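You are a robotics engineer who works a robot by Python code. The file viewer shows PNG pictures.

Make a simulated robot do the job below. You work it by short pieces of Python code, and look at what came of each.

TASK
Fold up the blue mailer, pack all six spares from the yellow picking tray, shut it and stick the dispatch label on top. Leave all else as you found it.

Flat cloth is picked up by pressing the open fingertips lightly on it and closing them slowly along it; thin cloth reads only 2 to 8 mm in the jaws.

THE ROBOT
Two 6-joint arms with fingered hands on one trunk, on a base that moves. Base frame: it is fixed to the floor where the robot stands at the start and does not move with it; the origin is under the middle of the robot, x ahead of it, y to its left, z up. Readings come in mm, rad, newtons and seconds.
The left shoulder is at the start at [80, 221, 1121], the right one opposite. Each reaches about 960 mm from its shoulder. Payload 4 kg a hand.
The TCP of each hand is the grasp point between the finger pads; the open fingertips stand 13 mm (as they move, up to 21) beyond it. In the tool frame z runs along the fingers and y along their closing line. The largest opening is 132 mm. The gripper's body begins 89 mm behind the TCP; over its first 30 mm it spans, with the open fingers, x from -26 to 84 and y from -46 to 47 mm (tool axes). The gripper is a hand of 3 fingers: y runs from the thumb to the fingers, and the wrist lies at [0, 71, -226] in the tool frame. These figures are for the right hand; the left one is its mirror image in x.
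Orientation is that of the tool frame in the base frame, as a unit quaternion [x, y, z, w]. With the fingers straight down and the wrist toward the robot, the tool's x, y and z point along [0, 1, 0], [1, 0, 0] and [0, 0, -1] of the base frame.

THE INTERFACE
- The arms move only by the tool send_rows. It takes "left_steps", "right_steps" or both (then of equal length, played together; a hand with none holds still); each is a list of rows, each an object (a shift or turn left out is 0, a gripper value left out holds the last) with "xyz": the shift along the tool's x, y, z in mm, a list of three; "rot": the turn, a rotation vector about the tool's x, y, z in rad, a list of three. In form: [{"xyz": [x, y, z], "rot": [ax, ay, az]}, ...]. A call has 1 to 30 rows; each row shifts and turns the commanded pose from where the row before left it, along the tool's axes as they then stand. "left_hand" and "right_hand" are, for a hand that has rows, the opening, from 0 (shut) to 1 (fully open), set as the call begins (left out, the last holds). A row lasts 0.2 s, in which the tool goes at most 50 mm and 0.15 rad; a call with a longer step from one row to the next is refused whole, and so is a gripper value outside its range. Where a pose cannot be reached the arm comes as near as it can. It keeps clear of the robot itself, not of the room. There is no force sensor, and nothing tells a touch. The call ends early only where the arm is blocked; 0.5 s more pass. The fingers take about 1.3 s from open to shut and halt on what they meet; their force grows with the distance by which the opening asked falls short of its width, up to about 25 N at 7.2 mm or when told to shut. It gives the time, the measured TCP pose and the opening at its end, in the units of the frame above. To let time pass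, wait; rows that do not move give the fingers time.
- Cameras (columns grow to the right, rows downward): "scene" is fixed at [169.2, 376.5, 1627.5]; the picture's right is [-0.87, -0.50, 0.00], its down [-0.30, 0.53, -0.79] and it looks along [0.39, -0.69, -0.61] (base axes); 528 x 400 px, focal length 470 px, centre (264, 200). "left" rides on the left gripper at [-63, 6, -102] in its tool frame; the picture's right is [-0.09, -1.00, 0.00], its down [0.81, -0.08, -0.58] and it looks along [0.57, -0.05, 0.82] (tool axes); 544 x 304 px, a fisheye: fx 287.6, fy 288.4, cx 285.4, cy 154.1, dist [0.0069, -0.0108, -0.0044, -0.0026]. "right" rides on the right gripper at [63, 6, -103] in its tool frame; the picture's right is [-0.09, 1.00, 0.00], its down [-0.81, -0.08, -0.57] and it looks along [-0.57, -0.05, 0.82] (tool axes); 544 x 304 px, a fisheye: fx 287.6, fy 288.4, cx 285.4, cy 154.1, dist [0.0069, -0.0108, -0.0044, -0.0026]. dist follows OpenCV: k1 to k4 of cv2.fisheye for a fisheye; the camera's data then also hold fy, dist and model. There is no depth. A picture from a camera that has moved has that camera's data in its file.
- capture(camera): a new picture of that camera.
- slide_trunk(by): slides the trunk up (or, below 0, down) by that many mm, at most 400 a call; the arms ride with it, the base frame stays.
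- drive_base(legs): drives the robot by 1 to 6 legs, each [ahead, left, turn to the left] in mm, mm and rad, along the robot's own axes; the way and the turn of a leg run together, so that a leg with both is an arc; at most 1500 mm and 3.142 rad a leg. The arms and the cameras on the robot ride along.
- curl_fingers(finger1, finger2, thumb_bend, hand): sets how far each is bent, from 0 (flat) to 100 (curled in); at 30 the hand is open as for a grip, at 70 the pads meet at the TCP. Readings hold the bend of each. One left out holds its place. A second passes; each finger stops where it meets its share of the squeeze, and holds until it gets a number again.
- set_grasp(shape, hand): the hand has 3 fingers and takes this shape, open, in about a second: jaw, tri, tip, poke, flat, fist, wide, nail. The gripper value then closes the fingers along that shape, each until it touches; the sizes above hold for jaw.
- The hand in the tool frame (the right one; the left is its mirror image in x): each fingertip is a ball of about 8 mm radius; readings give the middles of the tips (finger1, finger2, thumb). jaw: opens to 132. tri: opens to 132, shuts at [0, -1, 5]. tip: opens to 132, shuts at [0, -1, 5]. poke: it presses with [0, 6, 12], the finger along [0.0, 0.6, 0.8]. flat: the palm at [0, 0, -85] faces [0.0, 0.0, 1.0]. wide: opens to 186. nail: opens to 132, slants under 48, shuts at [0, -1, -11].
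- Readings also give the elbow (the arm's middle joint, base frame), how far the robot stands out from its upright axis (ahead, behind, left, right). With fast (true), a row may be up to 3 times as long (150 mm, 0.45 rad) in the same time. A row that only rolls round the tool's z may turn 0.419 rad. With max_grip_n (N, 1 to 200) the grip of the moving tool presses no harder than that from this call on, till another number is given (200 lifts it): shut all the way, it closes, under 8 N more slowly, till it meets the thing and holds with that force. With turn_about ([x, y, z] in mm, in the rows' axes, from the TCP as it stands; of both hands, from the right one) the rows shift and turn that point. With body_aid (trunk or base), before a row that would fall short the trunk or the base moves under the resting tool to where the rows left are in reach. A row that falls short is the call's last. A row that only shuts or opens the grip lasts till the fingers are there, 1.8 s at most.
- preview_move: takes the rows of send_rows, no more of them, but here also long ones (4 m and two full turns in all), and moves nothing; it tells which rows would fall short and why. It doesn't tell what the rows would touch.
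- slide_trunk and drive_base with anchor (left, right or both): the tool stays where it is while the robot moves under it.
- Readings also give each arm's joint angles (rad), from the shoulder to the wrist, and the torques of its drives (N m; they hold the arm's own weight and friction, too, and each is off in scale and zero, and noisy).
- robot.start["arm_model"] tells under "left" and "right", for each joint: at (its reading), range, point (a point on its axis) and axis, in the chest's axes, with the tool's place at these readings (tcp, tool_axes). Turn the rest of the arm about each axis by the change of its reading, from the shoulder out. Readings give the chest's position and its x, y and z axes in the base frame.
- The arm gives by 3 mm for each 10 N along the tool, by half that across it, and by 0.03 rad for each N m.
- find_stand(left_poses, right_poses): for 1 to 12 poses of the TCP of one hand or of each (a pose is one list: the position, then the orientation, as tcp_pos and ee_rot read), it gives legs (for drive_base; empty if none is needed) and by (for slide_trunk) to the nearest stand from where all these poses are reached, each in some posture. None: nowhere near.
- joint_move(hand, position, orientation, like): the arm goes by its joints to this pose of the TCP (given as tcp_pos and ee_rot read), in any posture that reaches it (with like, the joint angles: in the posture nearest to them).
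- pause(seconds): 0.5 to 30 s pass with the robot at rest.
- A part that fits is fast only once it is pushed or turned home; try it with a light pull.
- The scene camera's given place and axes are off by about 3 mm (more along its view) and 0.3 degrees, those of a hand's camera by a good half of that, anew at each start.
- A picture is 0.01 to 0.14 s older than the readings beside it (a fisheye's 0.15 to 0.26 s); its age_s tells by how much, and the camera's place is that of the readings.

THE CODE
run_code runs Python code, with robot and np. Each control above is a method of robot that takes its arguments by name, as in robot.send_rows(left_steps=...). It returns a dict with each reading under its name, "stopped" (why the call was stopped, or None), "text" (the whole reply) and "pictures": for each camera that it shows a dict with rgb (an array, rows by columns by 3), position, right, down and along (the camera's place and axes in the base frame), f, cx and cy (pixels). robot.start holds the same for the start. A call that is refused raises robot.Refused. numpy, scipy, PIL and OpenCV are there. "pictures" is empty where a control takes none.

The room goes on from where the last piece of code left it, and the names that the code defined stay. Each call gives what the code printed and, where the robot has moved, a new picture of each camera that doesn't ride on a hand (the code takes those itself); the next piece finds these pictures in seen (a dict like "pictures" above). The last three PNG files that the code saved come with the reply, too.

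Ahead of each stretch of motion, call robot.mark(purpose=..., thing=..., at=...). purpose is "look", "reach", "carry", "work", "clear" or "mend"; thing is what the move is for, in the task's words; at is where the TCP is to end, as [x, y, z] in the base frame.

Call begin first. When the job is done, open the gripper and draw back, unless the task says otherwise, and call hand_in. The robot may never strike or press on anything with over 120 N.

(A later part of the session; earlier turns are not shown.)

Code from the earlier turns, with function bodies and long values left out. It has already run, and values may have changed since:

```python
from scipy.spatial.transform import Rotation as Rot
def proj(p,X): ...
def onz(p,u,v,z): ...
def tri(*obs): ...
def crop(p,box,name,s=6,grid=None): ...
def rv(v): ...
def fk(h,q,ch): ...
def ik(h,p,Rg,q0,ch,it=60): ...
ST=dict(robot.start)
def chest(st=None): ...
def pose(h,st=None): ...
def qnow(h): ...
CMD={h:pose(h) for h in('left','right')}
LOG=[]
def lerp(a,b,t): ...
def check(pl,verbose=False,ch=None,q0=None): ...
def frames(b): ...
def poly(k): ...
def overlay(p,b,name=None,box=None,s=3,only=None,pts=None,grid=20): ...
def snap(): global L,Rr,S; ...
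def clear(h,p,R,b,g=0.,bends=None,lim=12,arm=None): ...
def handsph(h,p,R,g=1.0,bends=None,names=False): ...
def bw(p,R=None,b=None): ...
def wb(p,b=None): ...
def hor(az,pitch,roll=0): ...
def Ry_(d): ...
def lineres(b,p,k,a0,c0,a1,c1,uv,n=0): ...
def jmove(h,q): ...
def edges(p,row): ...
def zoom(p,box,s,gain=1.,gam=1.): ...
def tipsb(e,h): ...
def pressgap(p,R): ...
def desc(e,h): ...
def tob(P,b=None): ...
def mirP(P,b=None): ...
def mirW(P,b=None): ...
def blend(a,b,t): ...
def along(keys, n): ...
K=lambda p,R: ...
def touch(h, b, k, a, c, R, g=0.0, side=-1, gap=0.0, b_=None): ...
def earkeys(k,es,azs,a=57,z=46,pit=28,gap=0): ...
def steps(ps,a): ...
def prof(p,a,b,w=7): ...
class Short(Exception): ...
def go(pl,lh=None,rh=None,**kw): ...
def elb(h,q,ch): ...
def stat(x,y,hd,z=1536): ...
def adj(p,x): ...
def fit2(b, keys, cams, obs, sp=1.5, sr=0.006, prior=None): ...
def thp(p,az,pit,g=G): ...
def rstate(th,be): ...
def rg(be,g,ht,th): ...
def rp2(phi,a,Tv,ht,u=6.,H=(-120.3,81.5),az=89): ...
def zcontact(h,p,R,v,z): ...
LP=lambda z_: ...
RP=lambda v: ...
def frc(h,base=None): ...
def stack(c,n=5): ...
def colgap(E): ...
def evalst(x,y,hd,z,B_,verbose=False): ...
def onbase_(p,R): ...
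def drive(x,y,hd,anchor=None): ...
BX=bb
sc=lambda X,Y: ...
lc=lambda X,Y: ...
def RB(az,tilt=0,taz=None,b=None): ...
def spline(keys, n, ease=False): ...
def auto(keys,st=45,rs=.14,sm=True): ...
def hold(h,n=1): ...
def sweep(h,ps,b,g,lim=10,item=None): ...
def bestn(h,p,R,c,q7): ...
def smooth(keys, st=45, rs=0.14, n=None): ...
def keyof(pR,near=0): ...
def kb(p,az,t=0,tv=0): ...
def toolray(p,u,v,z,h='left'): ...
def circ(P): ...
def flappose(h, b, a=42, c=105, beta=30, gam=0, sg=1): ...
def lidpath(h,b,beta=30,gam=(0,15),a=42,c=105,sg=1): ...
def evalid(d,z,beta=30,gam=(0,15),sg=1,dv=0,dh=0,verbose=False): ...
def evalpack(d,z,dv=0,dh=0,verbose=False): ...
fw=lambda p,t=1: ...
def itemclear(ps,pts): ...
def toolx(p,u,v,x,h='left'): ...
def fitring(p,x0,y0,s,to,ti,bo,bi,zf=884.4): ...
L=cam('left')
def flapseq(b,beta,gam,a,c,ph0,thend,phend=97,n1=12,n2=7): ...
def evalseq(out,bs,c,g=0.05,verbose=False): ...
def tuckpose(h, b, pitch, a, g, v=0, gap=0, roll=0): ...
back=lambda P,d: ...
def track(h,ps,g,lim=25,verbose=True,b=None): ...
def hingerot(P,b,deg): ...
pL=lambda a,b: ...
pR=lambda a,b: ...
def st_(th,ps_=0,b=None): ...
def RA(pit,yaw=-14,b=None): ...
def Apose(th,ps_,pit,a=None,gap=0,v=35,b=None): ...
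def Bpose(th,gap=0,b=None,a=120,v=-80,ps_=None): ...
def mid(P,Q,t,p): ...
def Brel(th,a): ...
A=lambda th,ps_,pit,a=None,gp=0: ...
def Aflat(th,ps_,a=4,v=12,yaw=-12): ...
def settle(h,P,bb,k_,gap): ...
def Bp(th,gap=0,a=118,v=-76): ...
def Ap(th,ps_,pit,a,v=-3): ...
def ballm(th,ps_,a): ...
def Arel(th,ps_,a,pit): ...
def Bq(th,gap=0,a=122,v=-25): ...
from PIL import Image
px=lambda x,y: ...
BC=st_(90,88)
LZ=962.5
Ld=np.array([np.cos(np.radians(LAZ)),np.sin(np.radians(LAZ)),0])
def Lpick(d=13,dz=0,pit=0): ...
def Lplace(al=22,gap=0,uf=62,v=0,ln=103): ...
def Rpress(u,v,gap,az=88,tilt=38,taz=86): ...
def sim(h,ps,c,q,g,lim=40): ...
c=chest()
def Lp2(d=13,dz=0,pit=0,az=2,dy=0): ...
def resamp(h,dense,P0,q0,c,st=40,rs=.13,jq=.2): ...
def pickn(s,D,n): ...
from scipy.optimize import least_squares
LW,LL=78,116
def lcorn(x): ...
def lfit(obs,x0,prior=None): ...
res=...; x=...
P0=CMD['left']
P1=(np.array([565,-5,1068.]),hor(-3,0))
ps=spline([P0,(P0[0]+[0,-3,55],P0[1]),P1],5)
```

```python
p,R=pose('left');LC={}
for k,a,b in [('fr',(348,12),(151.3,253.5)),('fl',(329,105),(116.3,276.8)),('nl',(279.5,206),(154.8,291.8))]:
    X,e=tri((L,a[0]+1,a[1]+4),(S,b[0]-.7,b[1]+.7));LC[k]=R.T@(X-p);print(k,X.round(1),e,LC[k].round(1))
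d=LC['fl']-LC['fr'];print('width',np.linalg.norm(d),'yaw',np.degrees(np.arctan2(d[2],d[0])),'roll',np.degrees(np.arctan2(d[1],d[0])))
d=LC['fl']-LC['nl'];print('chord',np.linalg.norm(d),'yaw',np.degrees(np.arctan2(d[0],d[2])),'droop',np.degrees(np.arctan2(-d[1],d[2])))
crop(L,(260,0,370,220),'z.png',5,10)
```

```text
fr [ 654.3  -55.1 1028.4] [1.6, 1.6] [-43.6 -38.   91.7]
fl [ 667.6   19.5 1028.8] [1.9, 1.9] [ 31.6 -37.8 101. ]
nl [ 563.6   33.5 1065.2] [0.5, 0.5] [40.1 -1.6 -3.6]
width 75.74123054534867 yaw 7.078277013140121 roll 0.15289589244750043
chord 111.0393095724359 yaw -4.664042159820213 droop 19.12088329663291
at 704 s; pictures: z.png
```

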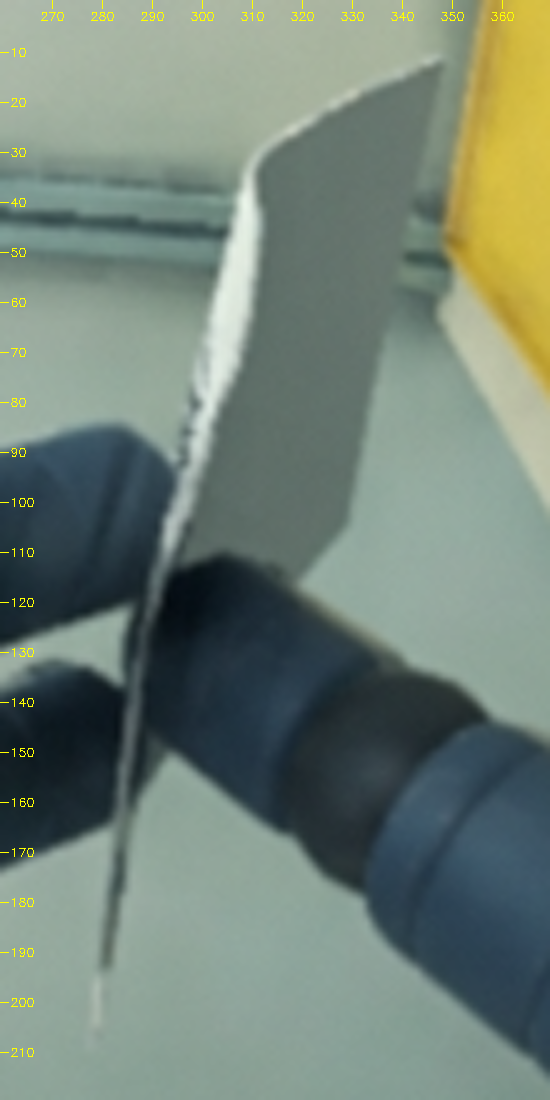

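```python
Ub=frames(BX)['base'][1][:,0];Vb=frames(BX)['base'][1][:,1]
def LP(u,h,al,v=-2,dy=6):
    R=rv(Vb*np.radians(al))@hor(BX['yaw']+dy,0);return (bw((u,v,LZ-BX['z']+h)),R)
FAR=np.array([-6,-38,96.4])
def hh(a,b,ga=.02,gb=0):
    Ca,ra=handsph('left',*a,ga);Cb,rb=handsph('right',*b,gb);return round((np.linalg.norm(Ca[:,None]-Cb,axis=2)-ra[:,None]-rb).min())
H1=LP(-27,66,11)
P0=CMD['left']
km=(np.array([668,-250,1078.]),lerp(P0,H1,.6)[1]);k2=LP(-35,95,9,v=25)
s,D=resamp('left',spline([P0,km,k2,H1],150),P0,qnow('left'),c,st=38);n=int(np.ceil(s[-1]))+2
tt=np.linspace(0,1,n+1)[1:];ee=np.interp(tt,[0,.08,.85,1],[0,.06,.92,1])
def pickt(s,D,ts):
    out=[]
    for t in ts:
        x=np.interp(s[-1]*t,s,np.arange(len(s)));j=min(int(x),len(D)-2);out.append(lerp(D[j],D[j+1],x-j))
    return out
psL=pickt(s,D,ee);print(steps(psL,P0));sim('left',psL,c,qnow('left'),.02)
for P in psL[-6:]:print(wb(P[0]+P[1]@FAR).round(),hh(P,CMD['right']))
for P in [LP(-31,45,16),LP(-33,33,20),LP(-33,30,20),LP(-33,30,24)]:print(clear('left',*P,BC,.02,lim=30),clear('left',*P,BC,.12,lim=30),hh(P,Rpress(42,0,0,90,34,90)),ik('left',*P,qnow('left'),c))
```

```text
(np.float64(36.1), np.float64(0.034))
0 [ 574.  -27. 1069.] [-0.3  -0.55  2.07 -0.27 -0.69  0.35] 0 col 79 disp 65 card 752 []
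1 [ 587.  -58. 1070.] [-0.4  -0.49  2.05 -0.33 -0.76  0.43] 0 col 87 disp 66 card 723 []
2 [ 601.  -92. 1072.] [-0.48 -0.42  2.02 -0.36 -0.83  0.48] 0 col 90 disp 78 card 692 []
3 [ 615. -125. 1073.] [-0.55 -0.35  1.99 -0.37 -0.89  0.5 ] 0 col 90 disp 99 card 662 []
4 [ 630. -158. 1074.] [-0.6  -0.27  1.94 -0.37 -0.94  0.5 ] 0 col 91 disp 122 card 630 []
5 [ 645. -191. 1074.] [-0.64 -0.19  1.88 -0.37 -0.98  0.5 ] 0 col 94 disp 139 card 596 []
6 [ 660. -224. 1075.] [-0.67 -0.11  1.82 -0.36 -1.01  0.49] 0 col 99 disp 160 card 562 []
7 [ 676. -256. 1074.] [-0.7  -0.03  1.74 -0.35 -1.02  0.48] 0 col 109 disp 182 card 528 []
8 [ 693. -288. 1072.] [-0.72  0.05  1.64 -0.33 -1.02  0.47] 0 col 122 disp 203 card 494 []
9 [ 710. -319. 1069.] [-0.73  0.14  1.53 -0.32 -1.    0.46] 0 col 139 disp 225 card 459 []
10 [ 729. -350. 1065.] [-0.74  0.23  1.4  -0.31 -0.97  0.45] 0 col 160 disp 247 card 425 []
11 [ 746. -381. 1059.] [-0.75  0.33  1.26 -0.3  -0.93  0.44] 0 col 183 disp 271 card 391 []
12 [ 758. -409. 1050.] [-0.77  0.42  1.1  -0.31 -0.88  0.45] 0 col 203 disp 289 card 360 []
13 [ 760. -422. 1041.] [-0.78  0.46  1.02 -0.32 -0.85  0.48] 0 col 211 disp 296 card 345 ['F:thp 37i', 'lid:thp 35o', 'T:thp 35o']
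14 [ 757. -434. 1028.] [-0.8   0.5   0.93 -0.34 -0.82  0.52] 0 col 217 disp 301 card 331 ['F:thp 25i', 'lid:thp 24o', 'T:thp 24o']
[-35.  85. 136.] 180
[ -3.  65. 131.] 145
[ 27.  45. 124.] 111
[ 50.  25. 114.] 82
[ 58.  14. 104.] 71
[60.  2. 90.] 62
['F:thp 8i', 'lid:thp 9o', 'T:thp 9o'] ['F:thp 6o', 'lid:thm 6o', 'T:thm 6o'] 21 (array([-0.79,  0.53,  0.87, -0.29, -0.87,  0.48]), np.float64(0.0061962439590166314))
['F:thp 1o', 'lid:thm 1o', 'T:thm 1o'] ['F:thp -1o', 'lid:thm -2o', 'T:thm -2i'] 25 (array([-0.79,  0.56,  0.82, -0.26, -0.91,  0.46]), np.float64(0.019547730005468285))
['F:thp -2o', 'lid:thm -2o', 'T:thm -2o'] ['F:thm -3i', 'lid:thm -5o', 'T:thm -5i'] 26 (array([-0.79,  0.56,  0.81, -0.26, -0.9 ,  0.46]), np.float64(0.025935435679848226))
['F:thp 2o', 'lid:thm 1o', 'T:thm 1o'] ['F:thm -0i', 'lid:thm -3o', 'T:thm -2i'] 23 (array([-0.79,  0.59,  0.8 , -0.23, -0.98,  0.43]), np.float64(0.0475114394665339))
at 704 s; pictures: none, as the robot has not moved
```

```python
go({'left':psL});snap()
Image.fromarray(L['rgb']).resize((1088,608),Image.LANCZOS).save('l.png')
Image.fromarray(Rr['rgb']).resize((1088,608),Image.LANCZOS).save('r.png')
overlay(S,BC,'z.png',(150,100,310,240),6,only=['lid','F'])
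print(ST['left_fingertips'],ST['left_bend'],ST['time'])
```

```text
left tcp [ 755.8 -434.9 1028.5] dev [-1.2 -1.2  0. ] rotdev [0.003, -0.002, -0.0] grip 0.2 q [-0.81  0.48  0.97 -0.34 -0.84  0.52]
[[-12.0, 3.9, 4.9], [11.3, 6.0, 3.9], [-0.5, -8.5, 3.9]] [71.0, 71.0, 71.0] 710.5
at 713 s; pictures: scene, l.png, r.png, z.png
```

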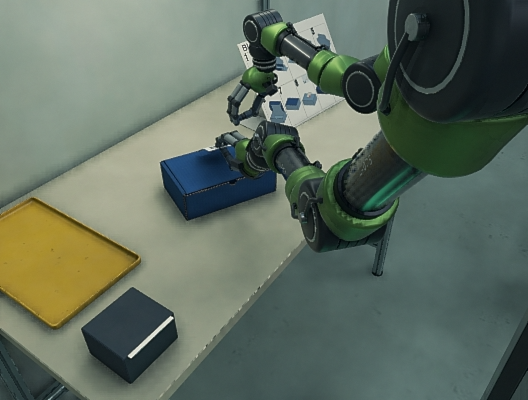

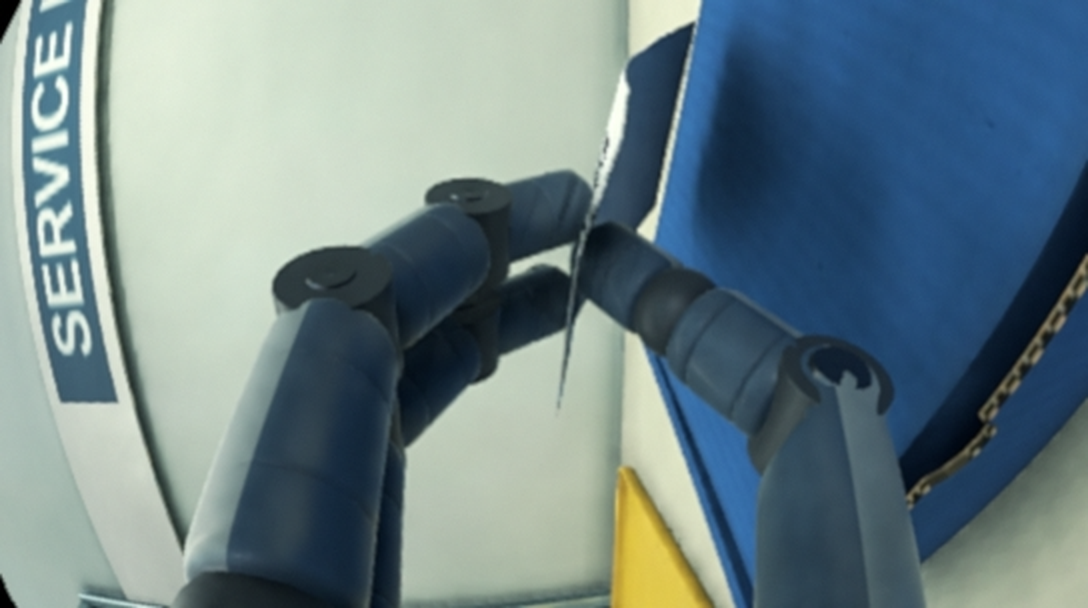

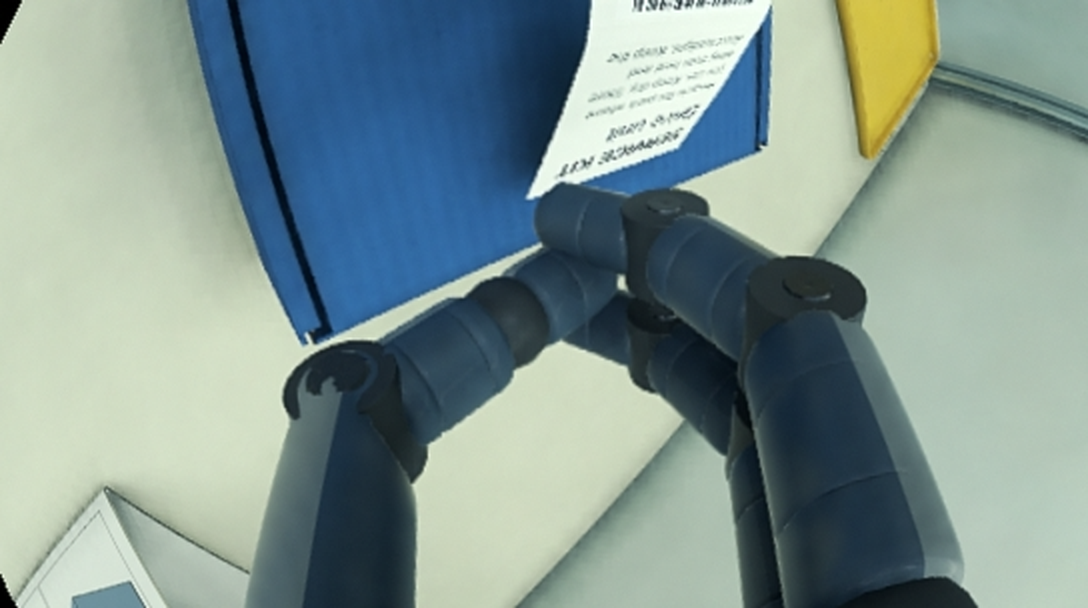

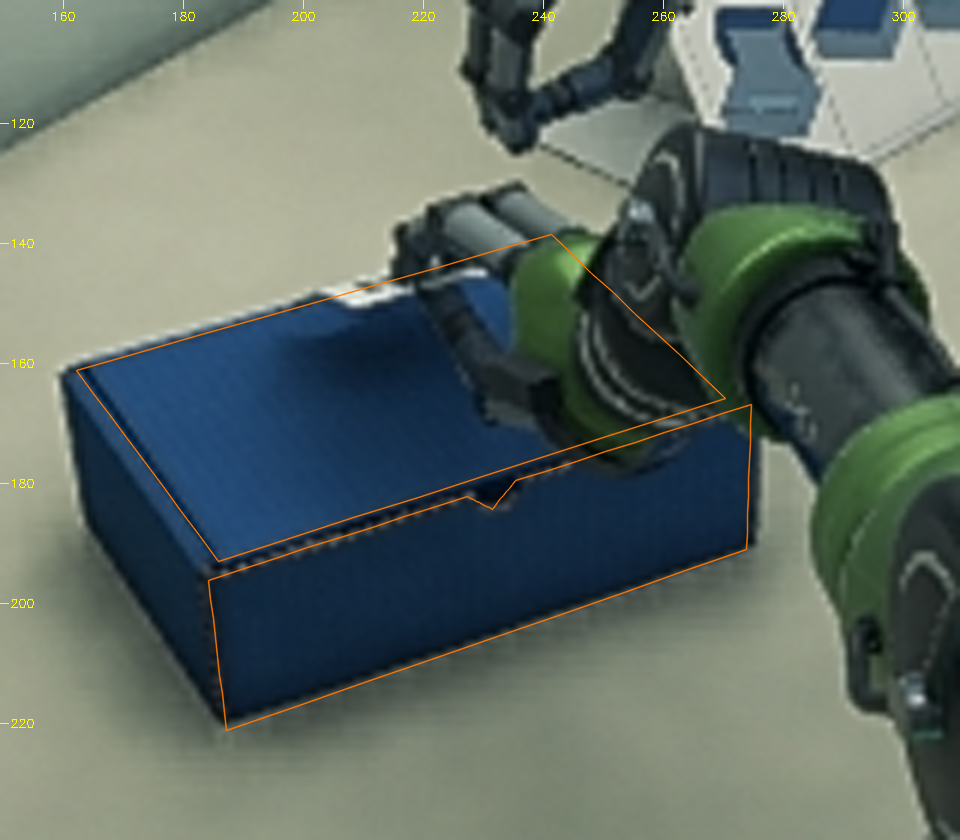

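```python
for k,a,b in [('fr',(346.5,11),(263.3,99.5)),('fl',(328,104),(339,73.5))]:
    X,e=tri((L,a[0]+1,a[1]+4),(Rr,*b));print(k,wb(X).round(1),e)
for nm,b in [('lid br',(165,167.5)),('lid bl',(378.5,73)),('lid r',(119,0)),('lid l',(380,0))]:
    print(nm,wb(onz(Rr,*b,963)).round(1))
print('lid br scene',[wb(onz(S,*b,963)).round(1) for b in [(162.8,160.7),(186,192.8)]])
for nm,a in [('back edge',(351,0)),('back edge',(327,120)),('front wall top',(544,127)),('front wall top',(493,205))]:print(nm,wb(onz(L,a[0]+1,a[1]+4,963)).round(1))
o,R_=frames(BC)['lid'];print([ (wb(o+R_@[x,y,0])).round(1) for x,y in poly('lid')])
```

```text
fr [ 63.2 -36.4  87.1] [1.1, 1.1]
fl [65.6 42.4 86.9] [1.6, 1.6]
lid br [  85.  -115.9   80.2]
lid bl [ 84.8 115.4  80.2]
lid r [ -25.9 -112.9   80.2]
lid l [  6.1 115.9  80.2]
lid br scene [array([ 84.2, 114.6,  80.2]), array([-76.6, 116.3,  80.2])]
back edge [ 73.1 -43.8  80.2]
back edge [73.6 63.  80.2]
front wall top [-87.3 -51.6  80.2]
front wall top [-87.8 -17.1  80.2]
[array([ 84. , 116.5,  79.5]), array([-76. , 116.5,  79.5]), array([ -76. , -116.5,   79.5]), array([  84. , -116.5,   79.5])]
at 713 s; pictures: none, as the robot has not moved
```

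```python
kL=[LP(-30,59,11,-5.5,7.3),LP(-32,52,14,-5.5,7.3),LP(-33,46,17,-5.5,7.3),LP(-33,42,19,-5.5,7.3)]
psL=[lerp(CMD['left'],kL[0],.6)]+kL+[kL[-1]]*3
kR=[CMD['right'],Rpress(45,-12,48,90,35,90),Rpress(43,0,14,90,34,90)]
psR=spline(kR,5)+[Rpress(42.5,0,g_,90,34,90) for g_ in (5,0,-2.5)]
print(steps(psL,CMD['left']),steps(psR,CMD['right']))
for a,b in zip(psL,psR):print(hh(a,b),clear('left',*a,BC,.02,lim=12),clear('right',*b,BC,0,lim=5),wb(b[0]).round())
check({'left':psL,'right':psR})
print('dev right',pose('right')[0]-CMD['right'][0],ST['right_joint torques'],ST['left_joint torques'])
robot.mark(purpose='carry',thing='dispatch label onto the lid',at=[float(x) for x in kL[-1][0].round()])
go({'left':psL,'right':psR});snap()
Image.fromarray(L['rgb']).resize((1088,608),Image.LANCZOS).save('l.png')
Image.fromarray(Rr['rgb']).resize((1088,608),Image.LANCZOS).save('r.png')
overlay(S,BC,'z.png',(150,100,310,240),6,only=['lid','F'])
print(ST['left_fingertips'],ST['right_fingertips'],ST['right_joint torques'],ST['left_joint torques'])
```

```text
(np.float64(7.3), np.float64(0.052)) (np.float64(19.5), np.float64(0.016))
50 [] [] [ 45. -56. 157.]
42 [] [] [ 45. -38. 149.]
40 [] [] [ 45. -22. 138.]
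38 ['F:thp 10o', 'lid:thm 11o', 'T:thm 11o'] [] [ 44. -10. 123.]
25 ['F:thp 8o', 'lid:thm 9o', 'T:thm 9o'] [] [ 43.  -3. 104.]
21 ['F:thp 8o', 'lid:thm 9o', 'T:thm 9o'] ['lid:thtip 4o'] [42. -3. 95.]
19 ['F:thp 8o', 'lid:thm 9o', 'T:thm 9o'] ['lid:thtip -1o'] [42. -3. 90.]
18 ['F:thp 8o', 'lid:thm 9o', 'T:thm 9o'] ['lid:thtip -4o'] [42. -3. 88.]
left rows 8 margin 0.84 err 0.1 jump 0.05 |q6|min 0.82 elbow zmin 1224 q [-0.8   0.54  0.88 -0.29 -0.94  0.5 ]
right rows 8 margin 0.29 err 0.1 jump 0.08 |q6|min 1.48 elbow zmin 1254 q [ 0.21  0.71  0.73 -0.1  -1.48 -1.24]
dev right [-2.09 -1.6   2.46] [-2.67, 20.29, -0.65, 6.8, 0.13, 0.3, -0.03] [0.49, 17.28, 0.59, 7.65, -0.29, 0.63, -0.07]
left tcp [ 749.3 -437.  1003.3] dev [-0.7 -3.3 -1.2] rotdev [0.002, -0.002, -0.004] grip 0.2 q [-0.81  0.55  0.87 -0.3  -0.94  0.5 ]
right tcp [ 815.8 -470.   973. ] dev [-0.7 -0.4  2.2] rotdev [-0.003, -0.006, 0.002] grip 0.2 q [ 0.21  0.69  0.78 -0.1  -1.5  -1.24]
[[-11.6, 4.2, 5.1], [11.3, 6.0, 3.9], [-0.5, -8.5, 3.9]] [[12.6, 0.9, 3.8], [-11.4, -0.3, 4.1], [0.0, -2.2, 1.0]] [-3.71, 18.68, -0.64, 4.49, -0.02, 0.37, 0.06] [0.04, 18.76, 0.64, 7.93, -0.38, 0.76, -0.06]
at 716 s; pictures: scene, l.png, r.png, z.png
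```

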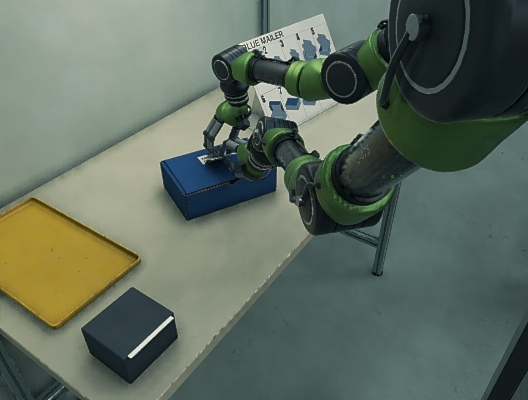

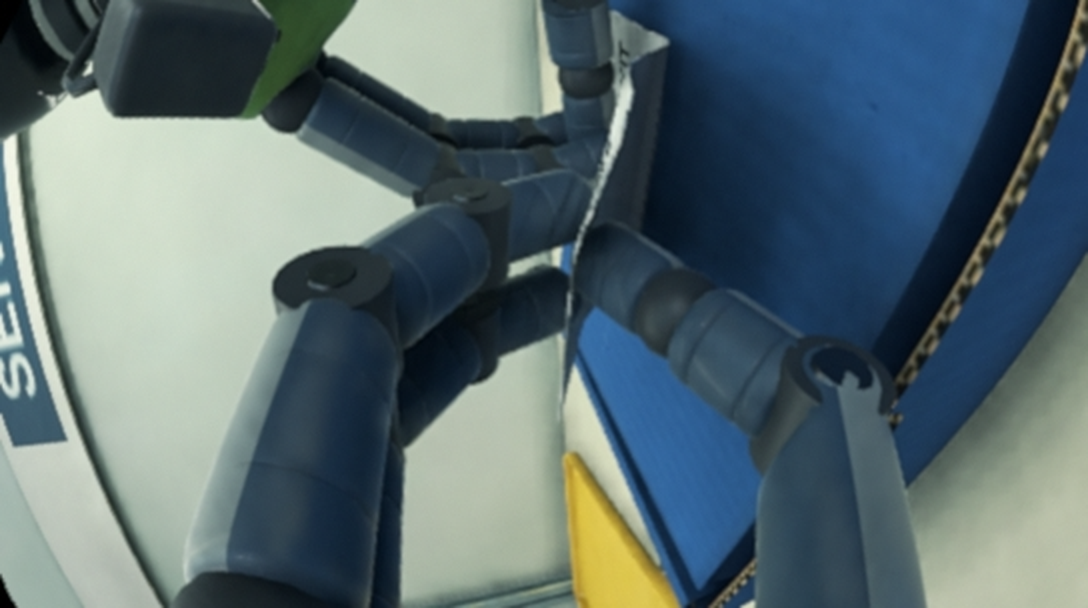

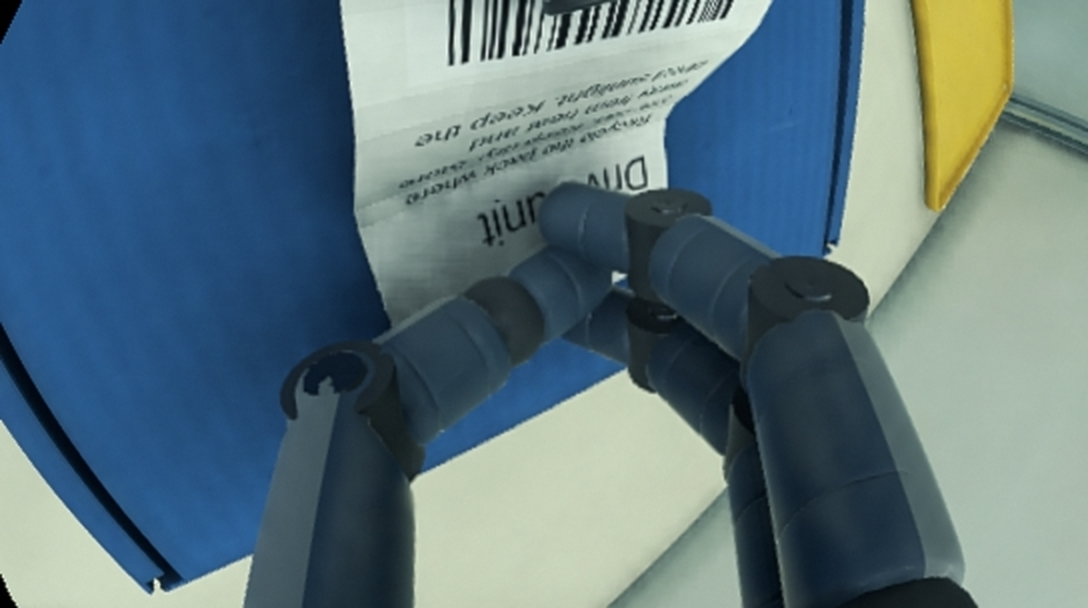

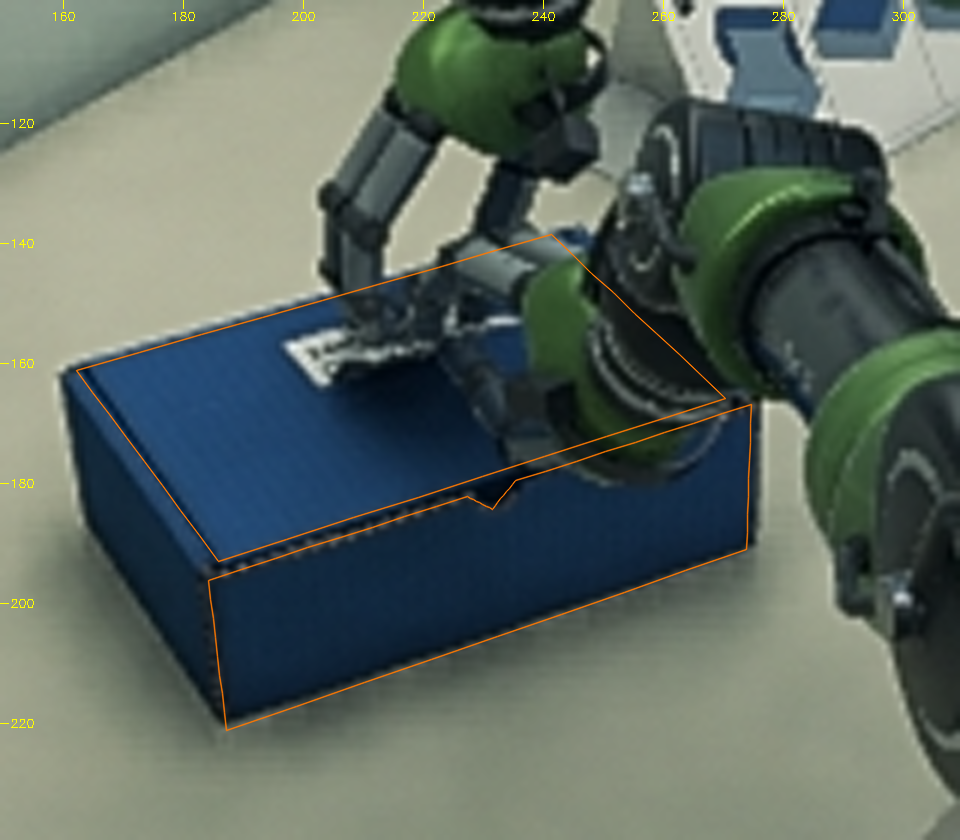

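```python
A=lambda u,h,al,v=-5.5:LP(u,h,al,v,7.3)
psL=[A(-33,42,19),A(-35,42,19),A(-48,42.5,19),A(-68,44,19),A(-92,50,20),A(-115,62,22,0),A(-135,78,25,10),A(-145,90,27,18)]
print(steps(psL,CMD['left']))
for a in psL:print(hh(a,CMD['right'],.12),clear('left',*a,BC,.11,lim=12))
check({'left':psL})
robot.mark(purpose='clear',thing='dispatch label',at=[float(x) for x in psL[-1][0].round()])
go({'left':psL},lh=.11);snap()
Image.fromarray(L['rgb']).resize((1088,608),Image.LANCZOS).save('l.png')
Image.fromarray(Rr['rgb']).resize((1088,608),Image.LANCZOS).save('r.png')
overlay(S,BC,'z.png',(150,100,310,240),6,only=['lid','F'])
print(ST['left_fingertips'],ST['right_fingertips'],ST['right_joint torques'],ST['left_joint torques'])
```

```text
(np.float64(27.5), np.float64(0.052))
16 ['F:thp 6o', 'lid:thm 6o', 'T:thm 6o']
17 ['F:thm 6i', 'lid:thm 6o', 'T:thm 6i']
23 ['F:thm 8o', 'lid:thm 8o', 'T:thm 8o']
35 []
51 []
68 []
87 []
99 []
left rows 8 margin 0.57 err 0.0 jump 0.14 |q6|min 0.94 elbow zmin 1179 q [-0.81  0.23  1.56 -0.2  -1.44  0.37]
left tcp [ 663.9 -361.2 1052.1] dev [-1.1 -4.1 -0.4] rotdev [-0.0, -0.006, -0.005] grip 12.6 q [-0.82  0.23  1.56 -0.21 -1.43  0.38]
[[-12.1, 14.9, 5.7], [11.9, 14.9, 5.1], [0.3, -15.5, 5.3]] [[12.2, 1.6, 5.1], [-11.7, 1.1, 5.0], [-0.5, -1.5, 2.6]] [-3.2, 17.97, -0.49, 5.05, -0.12, 0.28, 0.0] [0.49, 12.78, 0.79, 8.03, -0.45, 0.45, 0.0]
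at 719 s; pictures: scene, l.png, r.png, z.png
```

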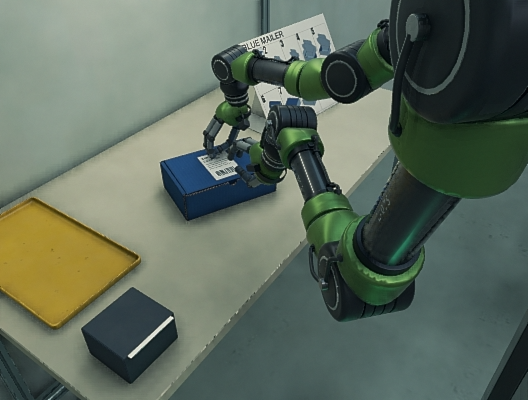

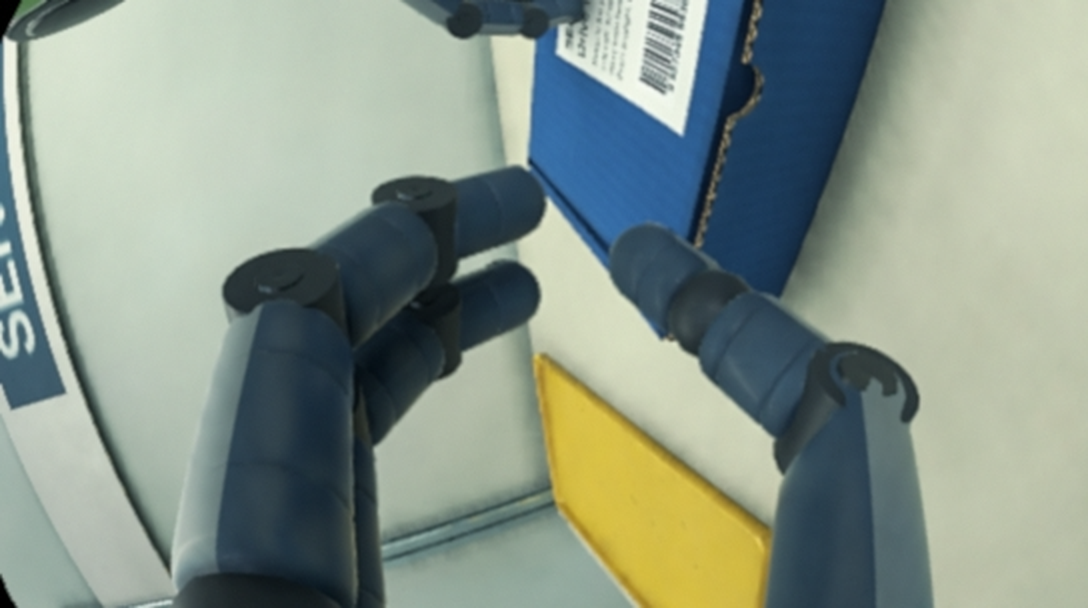

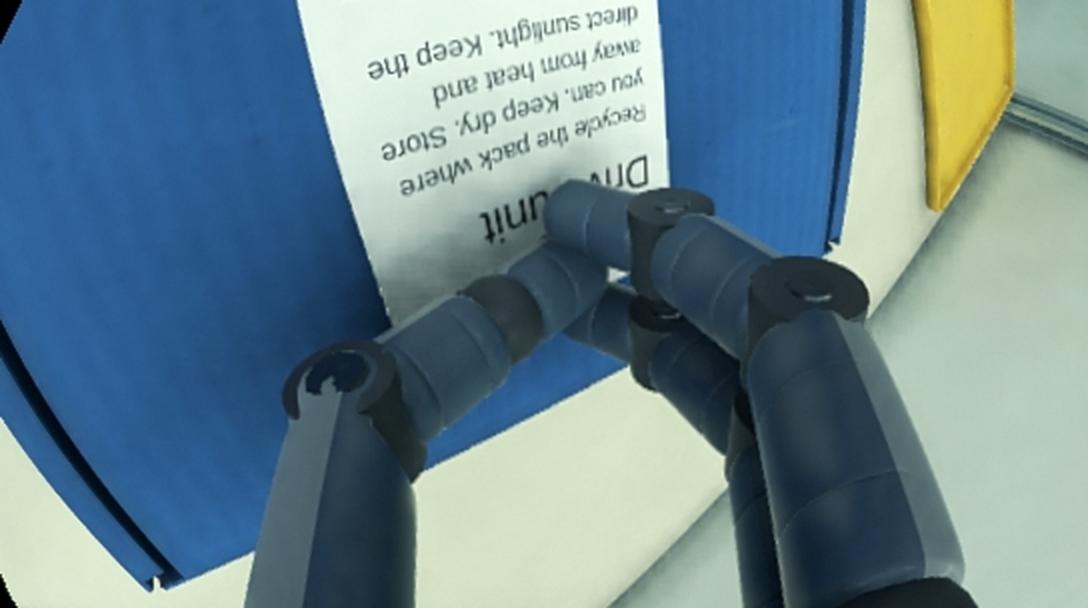

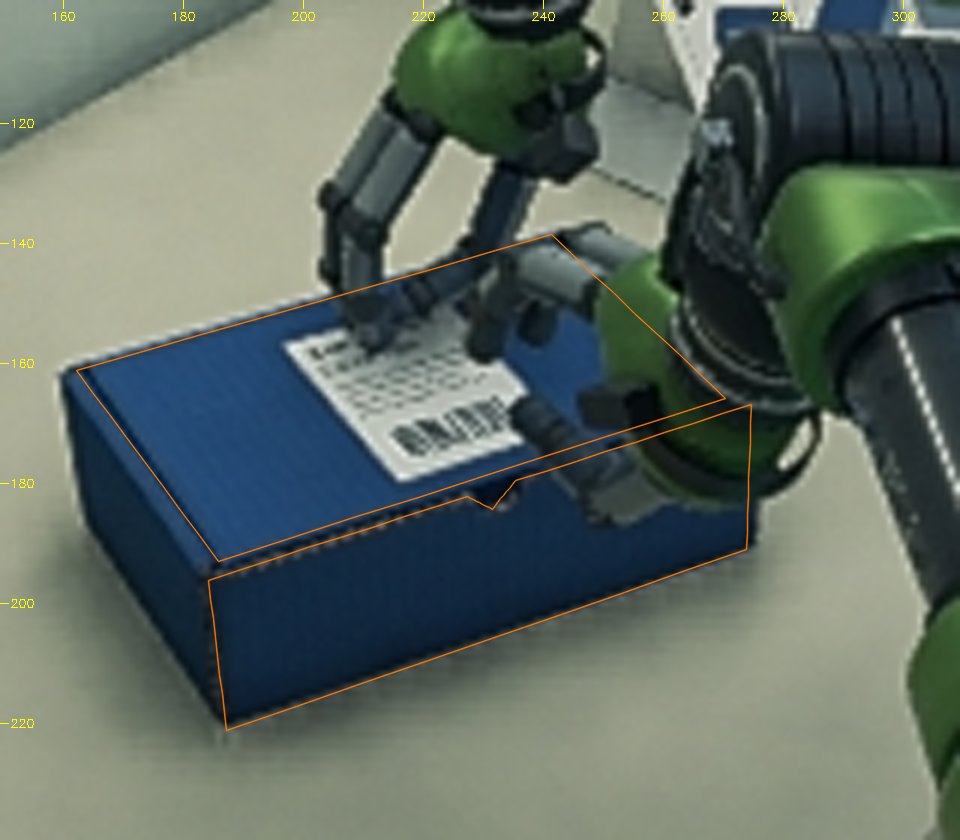

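```python
for k,a,b in [('nl',(341.5,68),(216.2,179.7)),('fl',(278.5,27),(196.8,156.3))]:
    X,e=tri((L,a[0]+1,a[1]+4),(S,b[0]-.7,b[1]+.7));print(k,wb(X).round(1),e,wb(onz(S,b[0]-.7,b[1]+.7,963)).round(1))
crop(L,(255,0,415,130),'z.png',7,10)
# gravity model from the log, for a force estimate
def feats(h,q,ch):
    t,R,pts,axs=fk(h,q,ch);g=np.array([0,0,1.])
    return t,pts,axs,R
rows=[]
for e in LOG:
    if 'right_joint torques' in e and 'chest position' in e:
        q=np.delete(np.array(e['right_joint angles']),2);tq=np.delete(np.array(e['right_joint torques']),2)
        rows.append((q,tq,chest(e),e['time']))
def design(q,ch,j):
    t,R,pts,axs=fk('right',q,ch);cs=[pts[k] for k in range(j+1,6)]+[t,t+R[:,0]*50,t+R[:,1]*50]
    return [np.cross(c_-pts[j],[0,0,1.])@axs[j]/1000 for c_ in cs]+[1]
GM={}
for j in (1,2,3,4):
    Am=np.array([design(q,ch,j) for q,_,ch,_ in rows]);b=np.array([tq[j] for _,tq,_,_ in rows]);w=np.ones(len(b))
    for it in range(10):
        x=np.linalg.lstsq(Am*w[:,None],b*w,rcond=1e-6)[0];r=b-Am@x;w=1/np.sqrt(1+(r/.3)**2)
    GM[j]=x;print(j,np.median(np.abs(r)).round(2))
def fz(e=None):
    e=e or ST;q=np.delete(np.array(e['right_joint angles']),2);tq=np.delete(np.array(e['right_joint torques']),2);ch=chest(e)
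    t,R,pts,axs=fk('right',q,ch);r=np.array([tq[j]-np.dot(design(q,ch,j),GM[j]) for j in (1,2,3,4)]);lv=np.array([np.cross(t-pts[j],[0,0,1.])@axs[j]/1000 for j in (1,2,3,4)])
    return r.round(2),(-r/lv).round(1)
for e in LOG[-5:]:print(e['time'],fz(e))
```

```text
nl [-64.3  33.1  78.3] [0.9, 0.9] [-65.3  33.9  80.2]
fl [47.8 35.8 82.8] [3.2, 3.2] [57.4 32.2 80.2]
1 0.41
2 0.23
3 0.15
4 0.13
696.6 (array([ 1.49,  0.15, -0.33, -0.12]), array([-2.5, -0.4,  4. ,  8. ]))
701.6 (array([ 1.53,  0.07, -0.3 , -0.04]), array([-2.5, -0.2,  3.7,  2.8]))
710.5 (array([ 2.05, -0.02, -0.31, -0.04]), array([-3.4,  0.1,  3.8,  2.8]))
716.1 (array([-0.4 , -2.13, -0.26,  0.  ]), array([ 0.6,  5.9,  4.1, -0. ]))
719.2 (array([-1.15, -1.57, -0.36, -0.09]), array([1.8, 4.4, 5.7, 3.8]))
at 719 s; pictures: z.png
```

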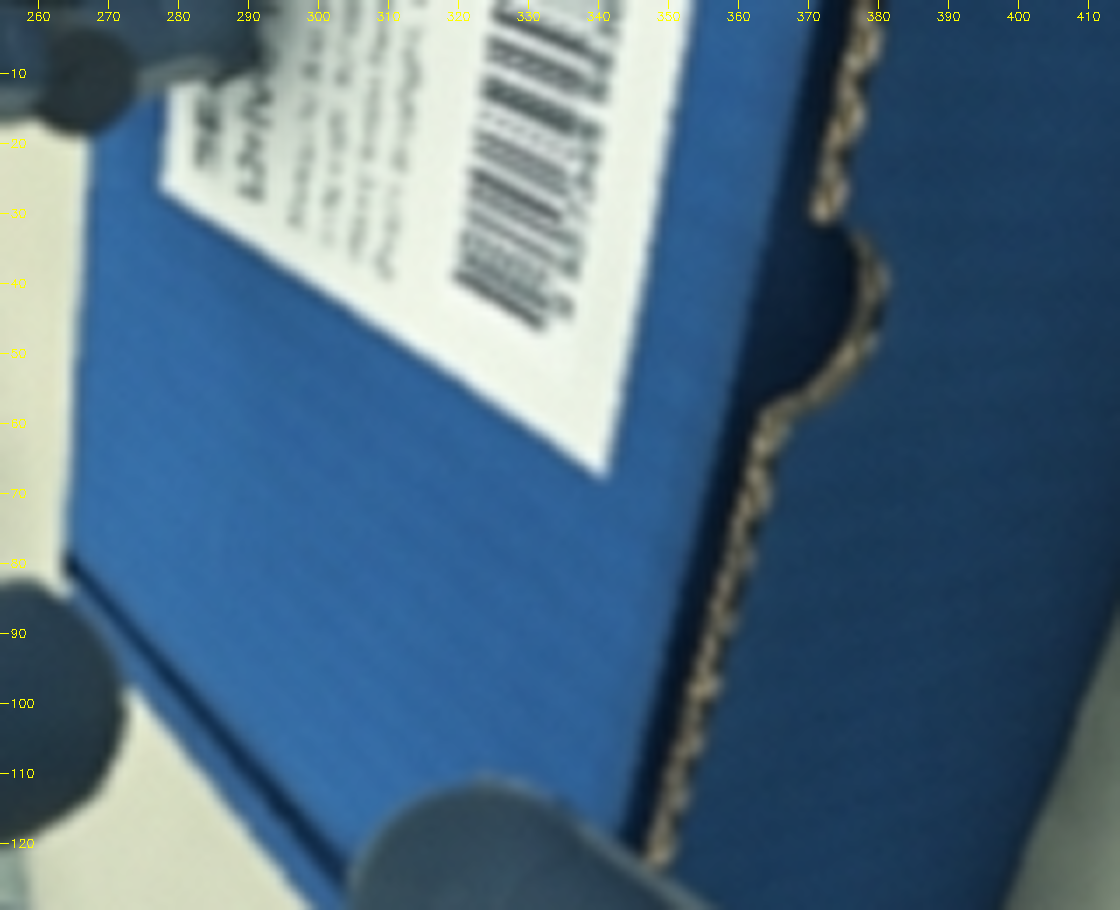

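```python
robot.mark(purpose='work',thing='dispatch label (rub it down on the lid)',at=[float(x) for x in Rpress(-44,-4,-5,90,34,90)[0].round()])
RP=lambda u,g_,v=0:Rpress(u,v,g_,90,34,90)
S0,L0=S,L
go({'right':[RP(42.5,-3.2),RP(34,-3.4),RP(22,-3.7)]});snap();print(fz())
crop(L,(255,0,415,130),'z.png',7,10)
overlay(S,BC,'z2.png',(150,100,310,240),6,only=['lid','F'])
Image.fromarray(Rr['rgb']).resize((1088,608),Image.LANCZOS).save('r.png')
```

```text
right tcp [ 798.5 -460.3  972.7] dev [-0.3 -1.   3.1] rotdev [-0.005, -0.008, 0.002] grip 0.2 q [ 0.2   0.61  0.93 -0.1  -1.56 -1.24]
(array([-2.81, -2.67, -0.36, -0.61]), array([ 4.6,  7.3,  5.7, 24.9]))
at 720 s; pictures: scene, z.png, z2.png, r.png
```

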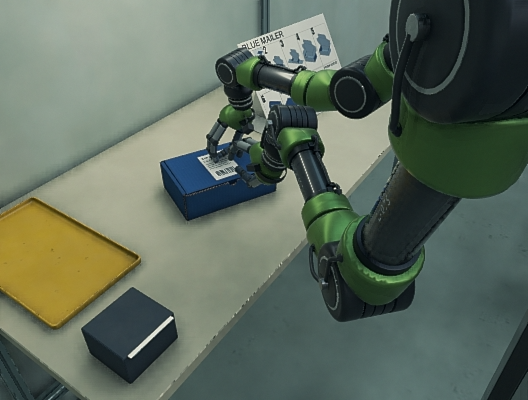

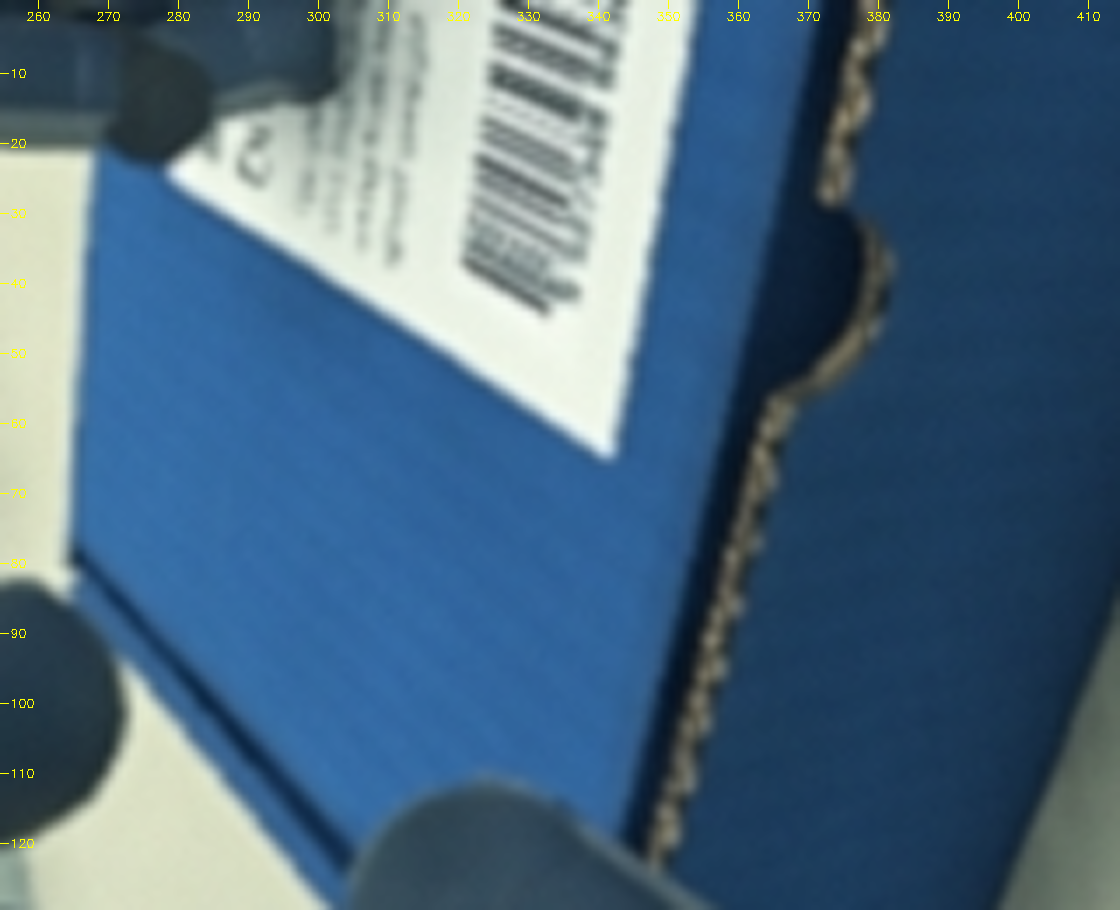

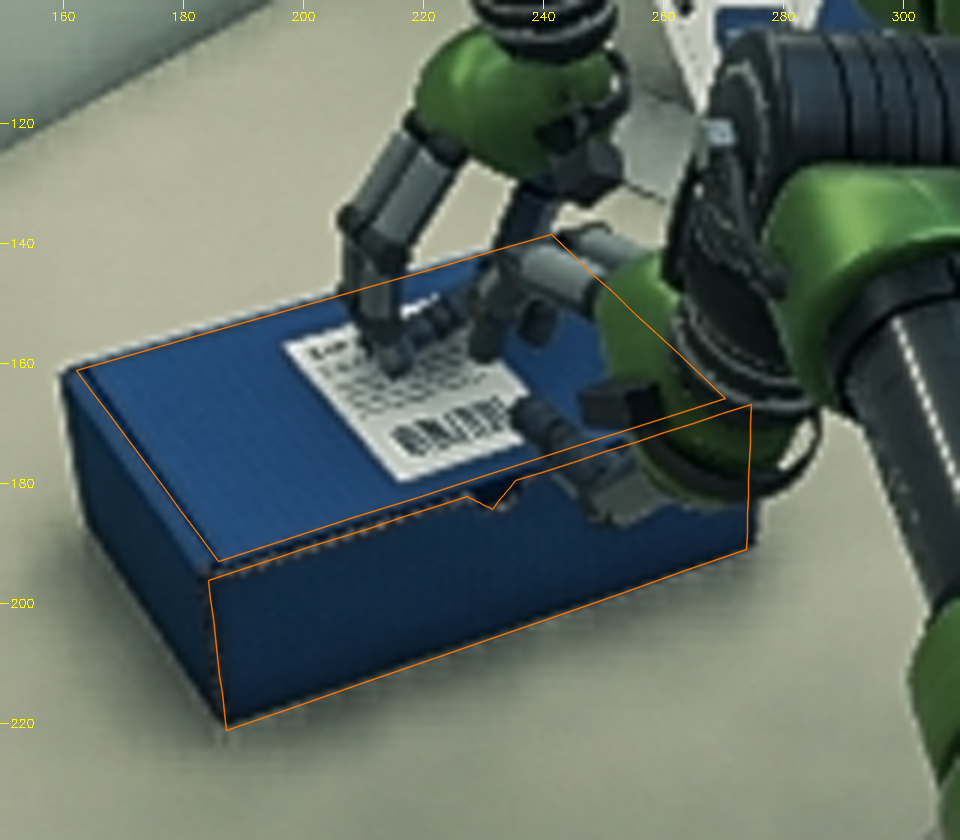

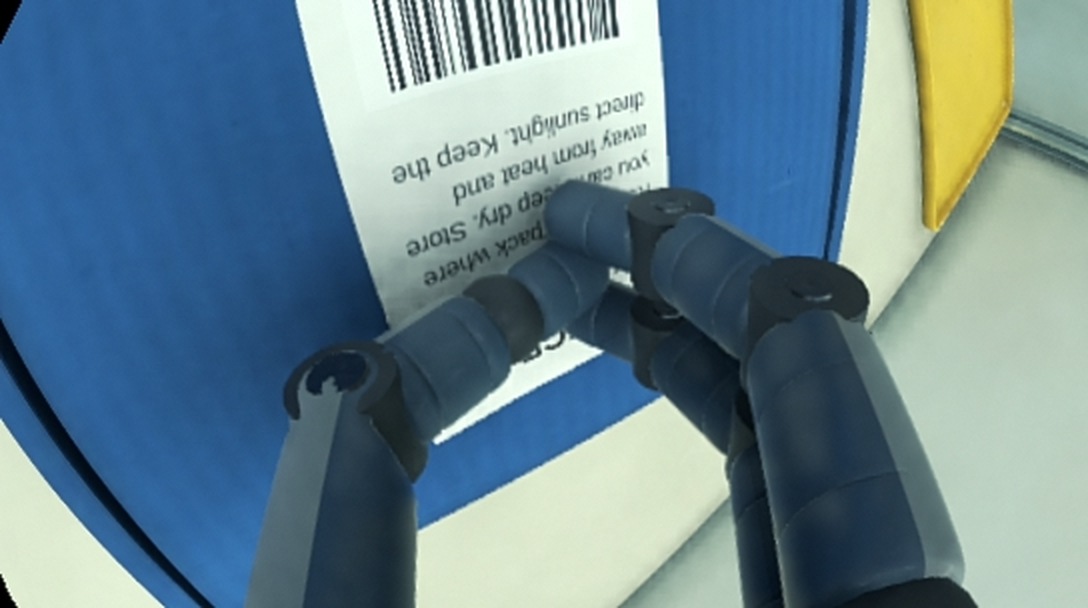

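```python
gp=lambda u:-3.7+(u-22)*.016
ps=[RP(u,gp(u),v) for u,v in [(9,-1),(-4,-2),(-17,-3),(-30,-4),(-40,-4),(-45,-4)]]
print([hh(CMD['left'],b,.11) for b in ps]);check({'right':ps})
go({'right':ps});snap();print(fz())
crop(L,(255,0,415,130),'z.png',7,10)
overlay(S,BC,'z2.png',(150,100,310,240),6,only=['lid','F'])
Image.fromarray(Rr['rgb']).resize((1088,608),Image.LANCZOS).save('r.png')
```

```text
[73, 64, 56, 50, 45, 44]
right rows 6 margin 0.32 err 0.0 jump 0.08 |q6|min 1.58 elbow zmin 1206 q [ 0.16  0.4   1.24 -0.1  -1.69 -1.21]
right tcp [ 739.  -430.5  969.6] dev [ 0.1 -1.5  1.1] rotdev [-0.005, -0.007, -0.0] grip 0.2 q [ 0.17  0.39  1.27 -0.1  -1.69 -1.22]
(array([-2.15, -1.9 , -0.16, -0.61]), array([ 3.9,  5.1,  2.6, 24. ]))
at 722 s; pictures: scene, z.png, z2.png, r.png
```

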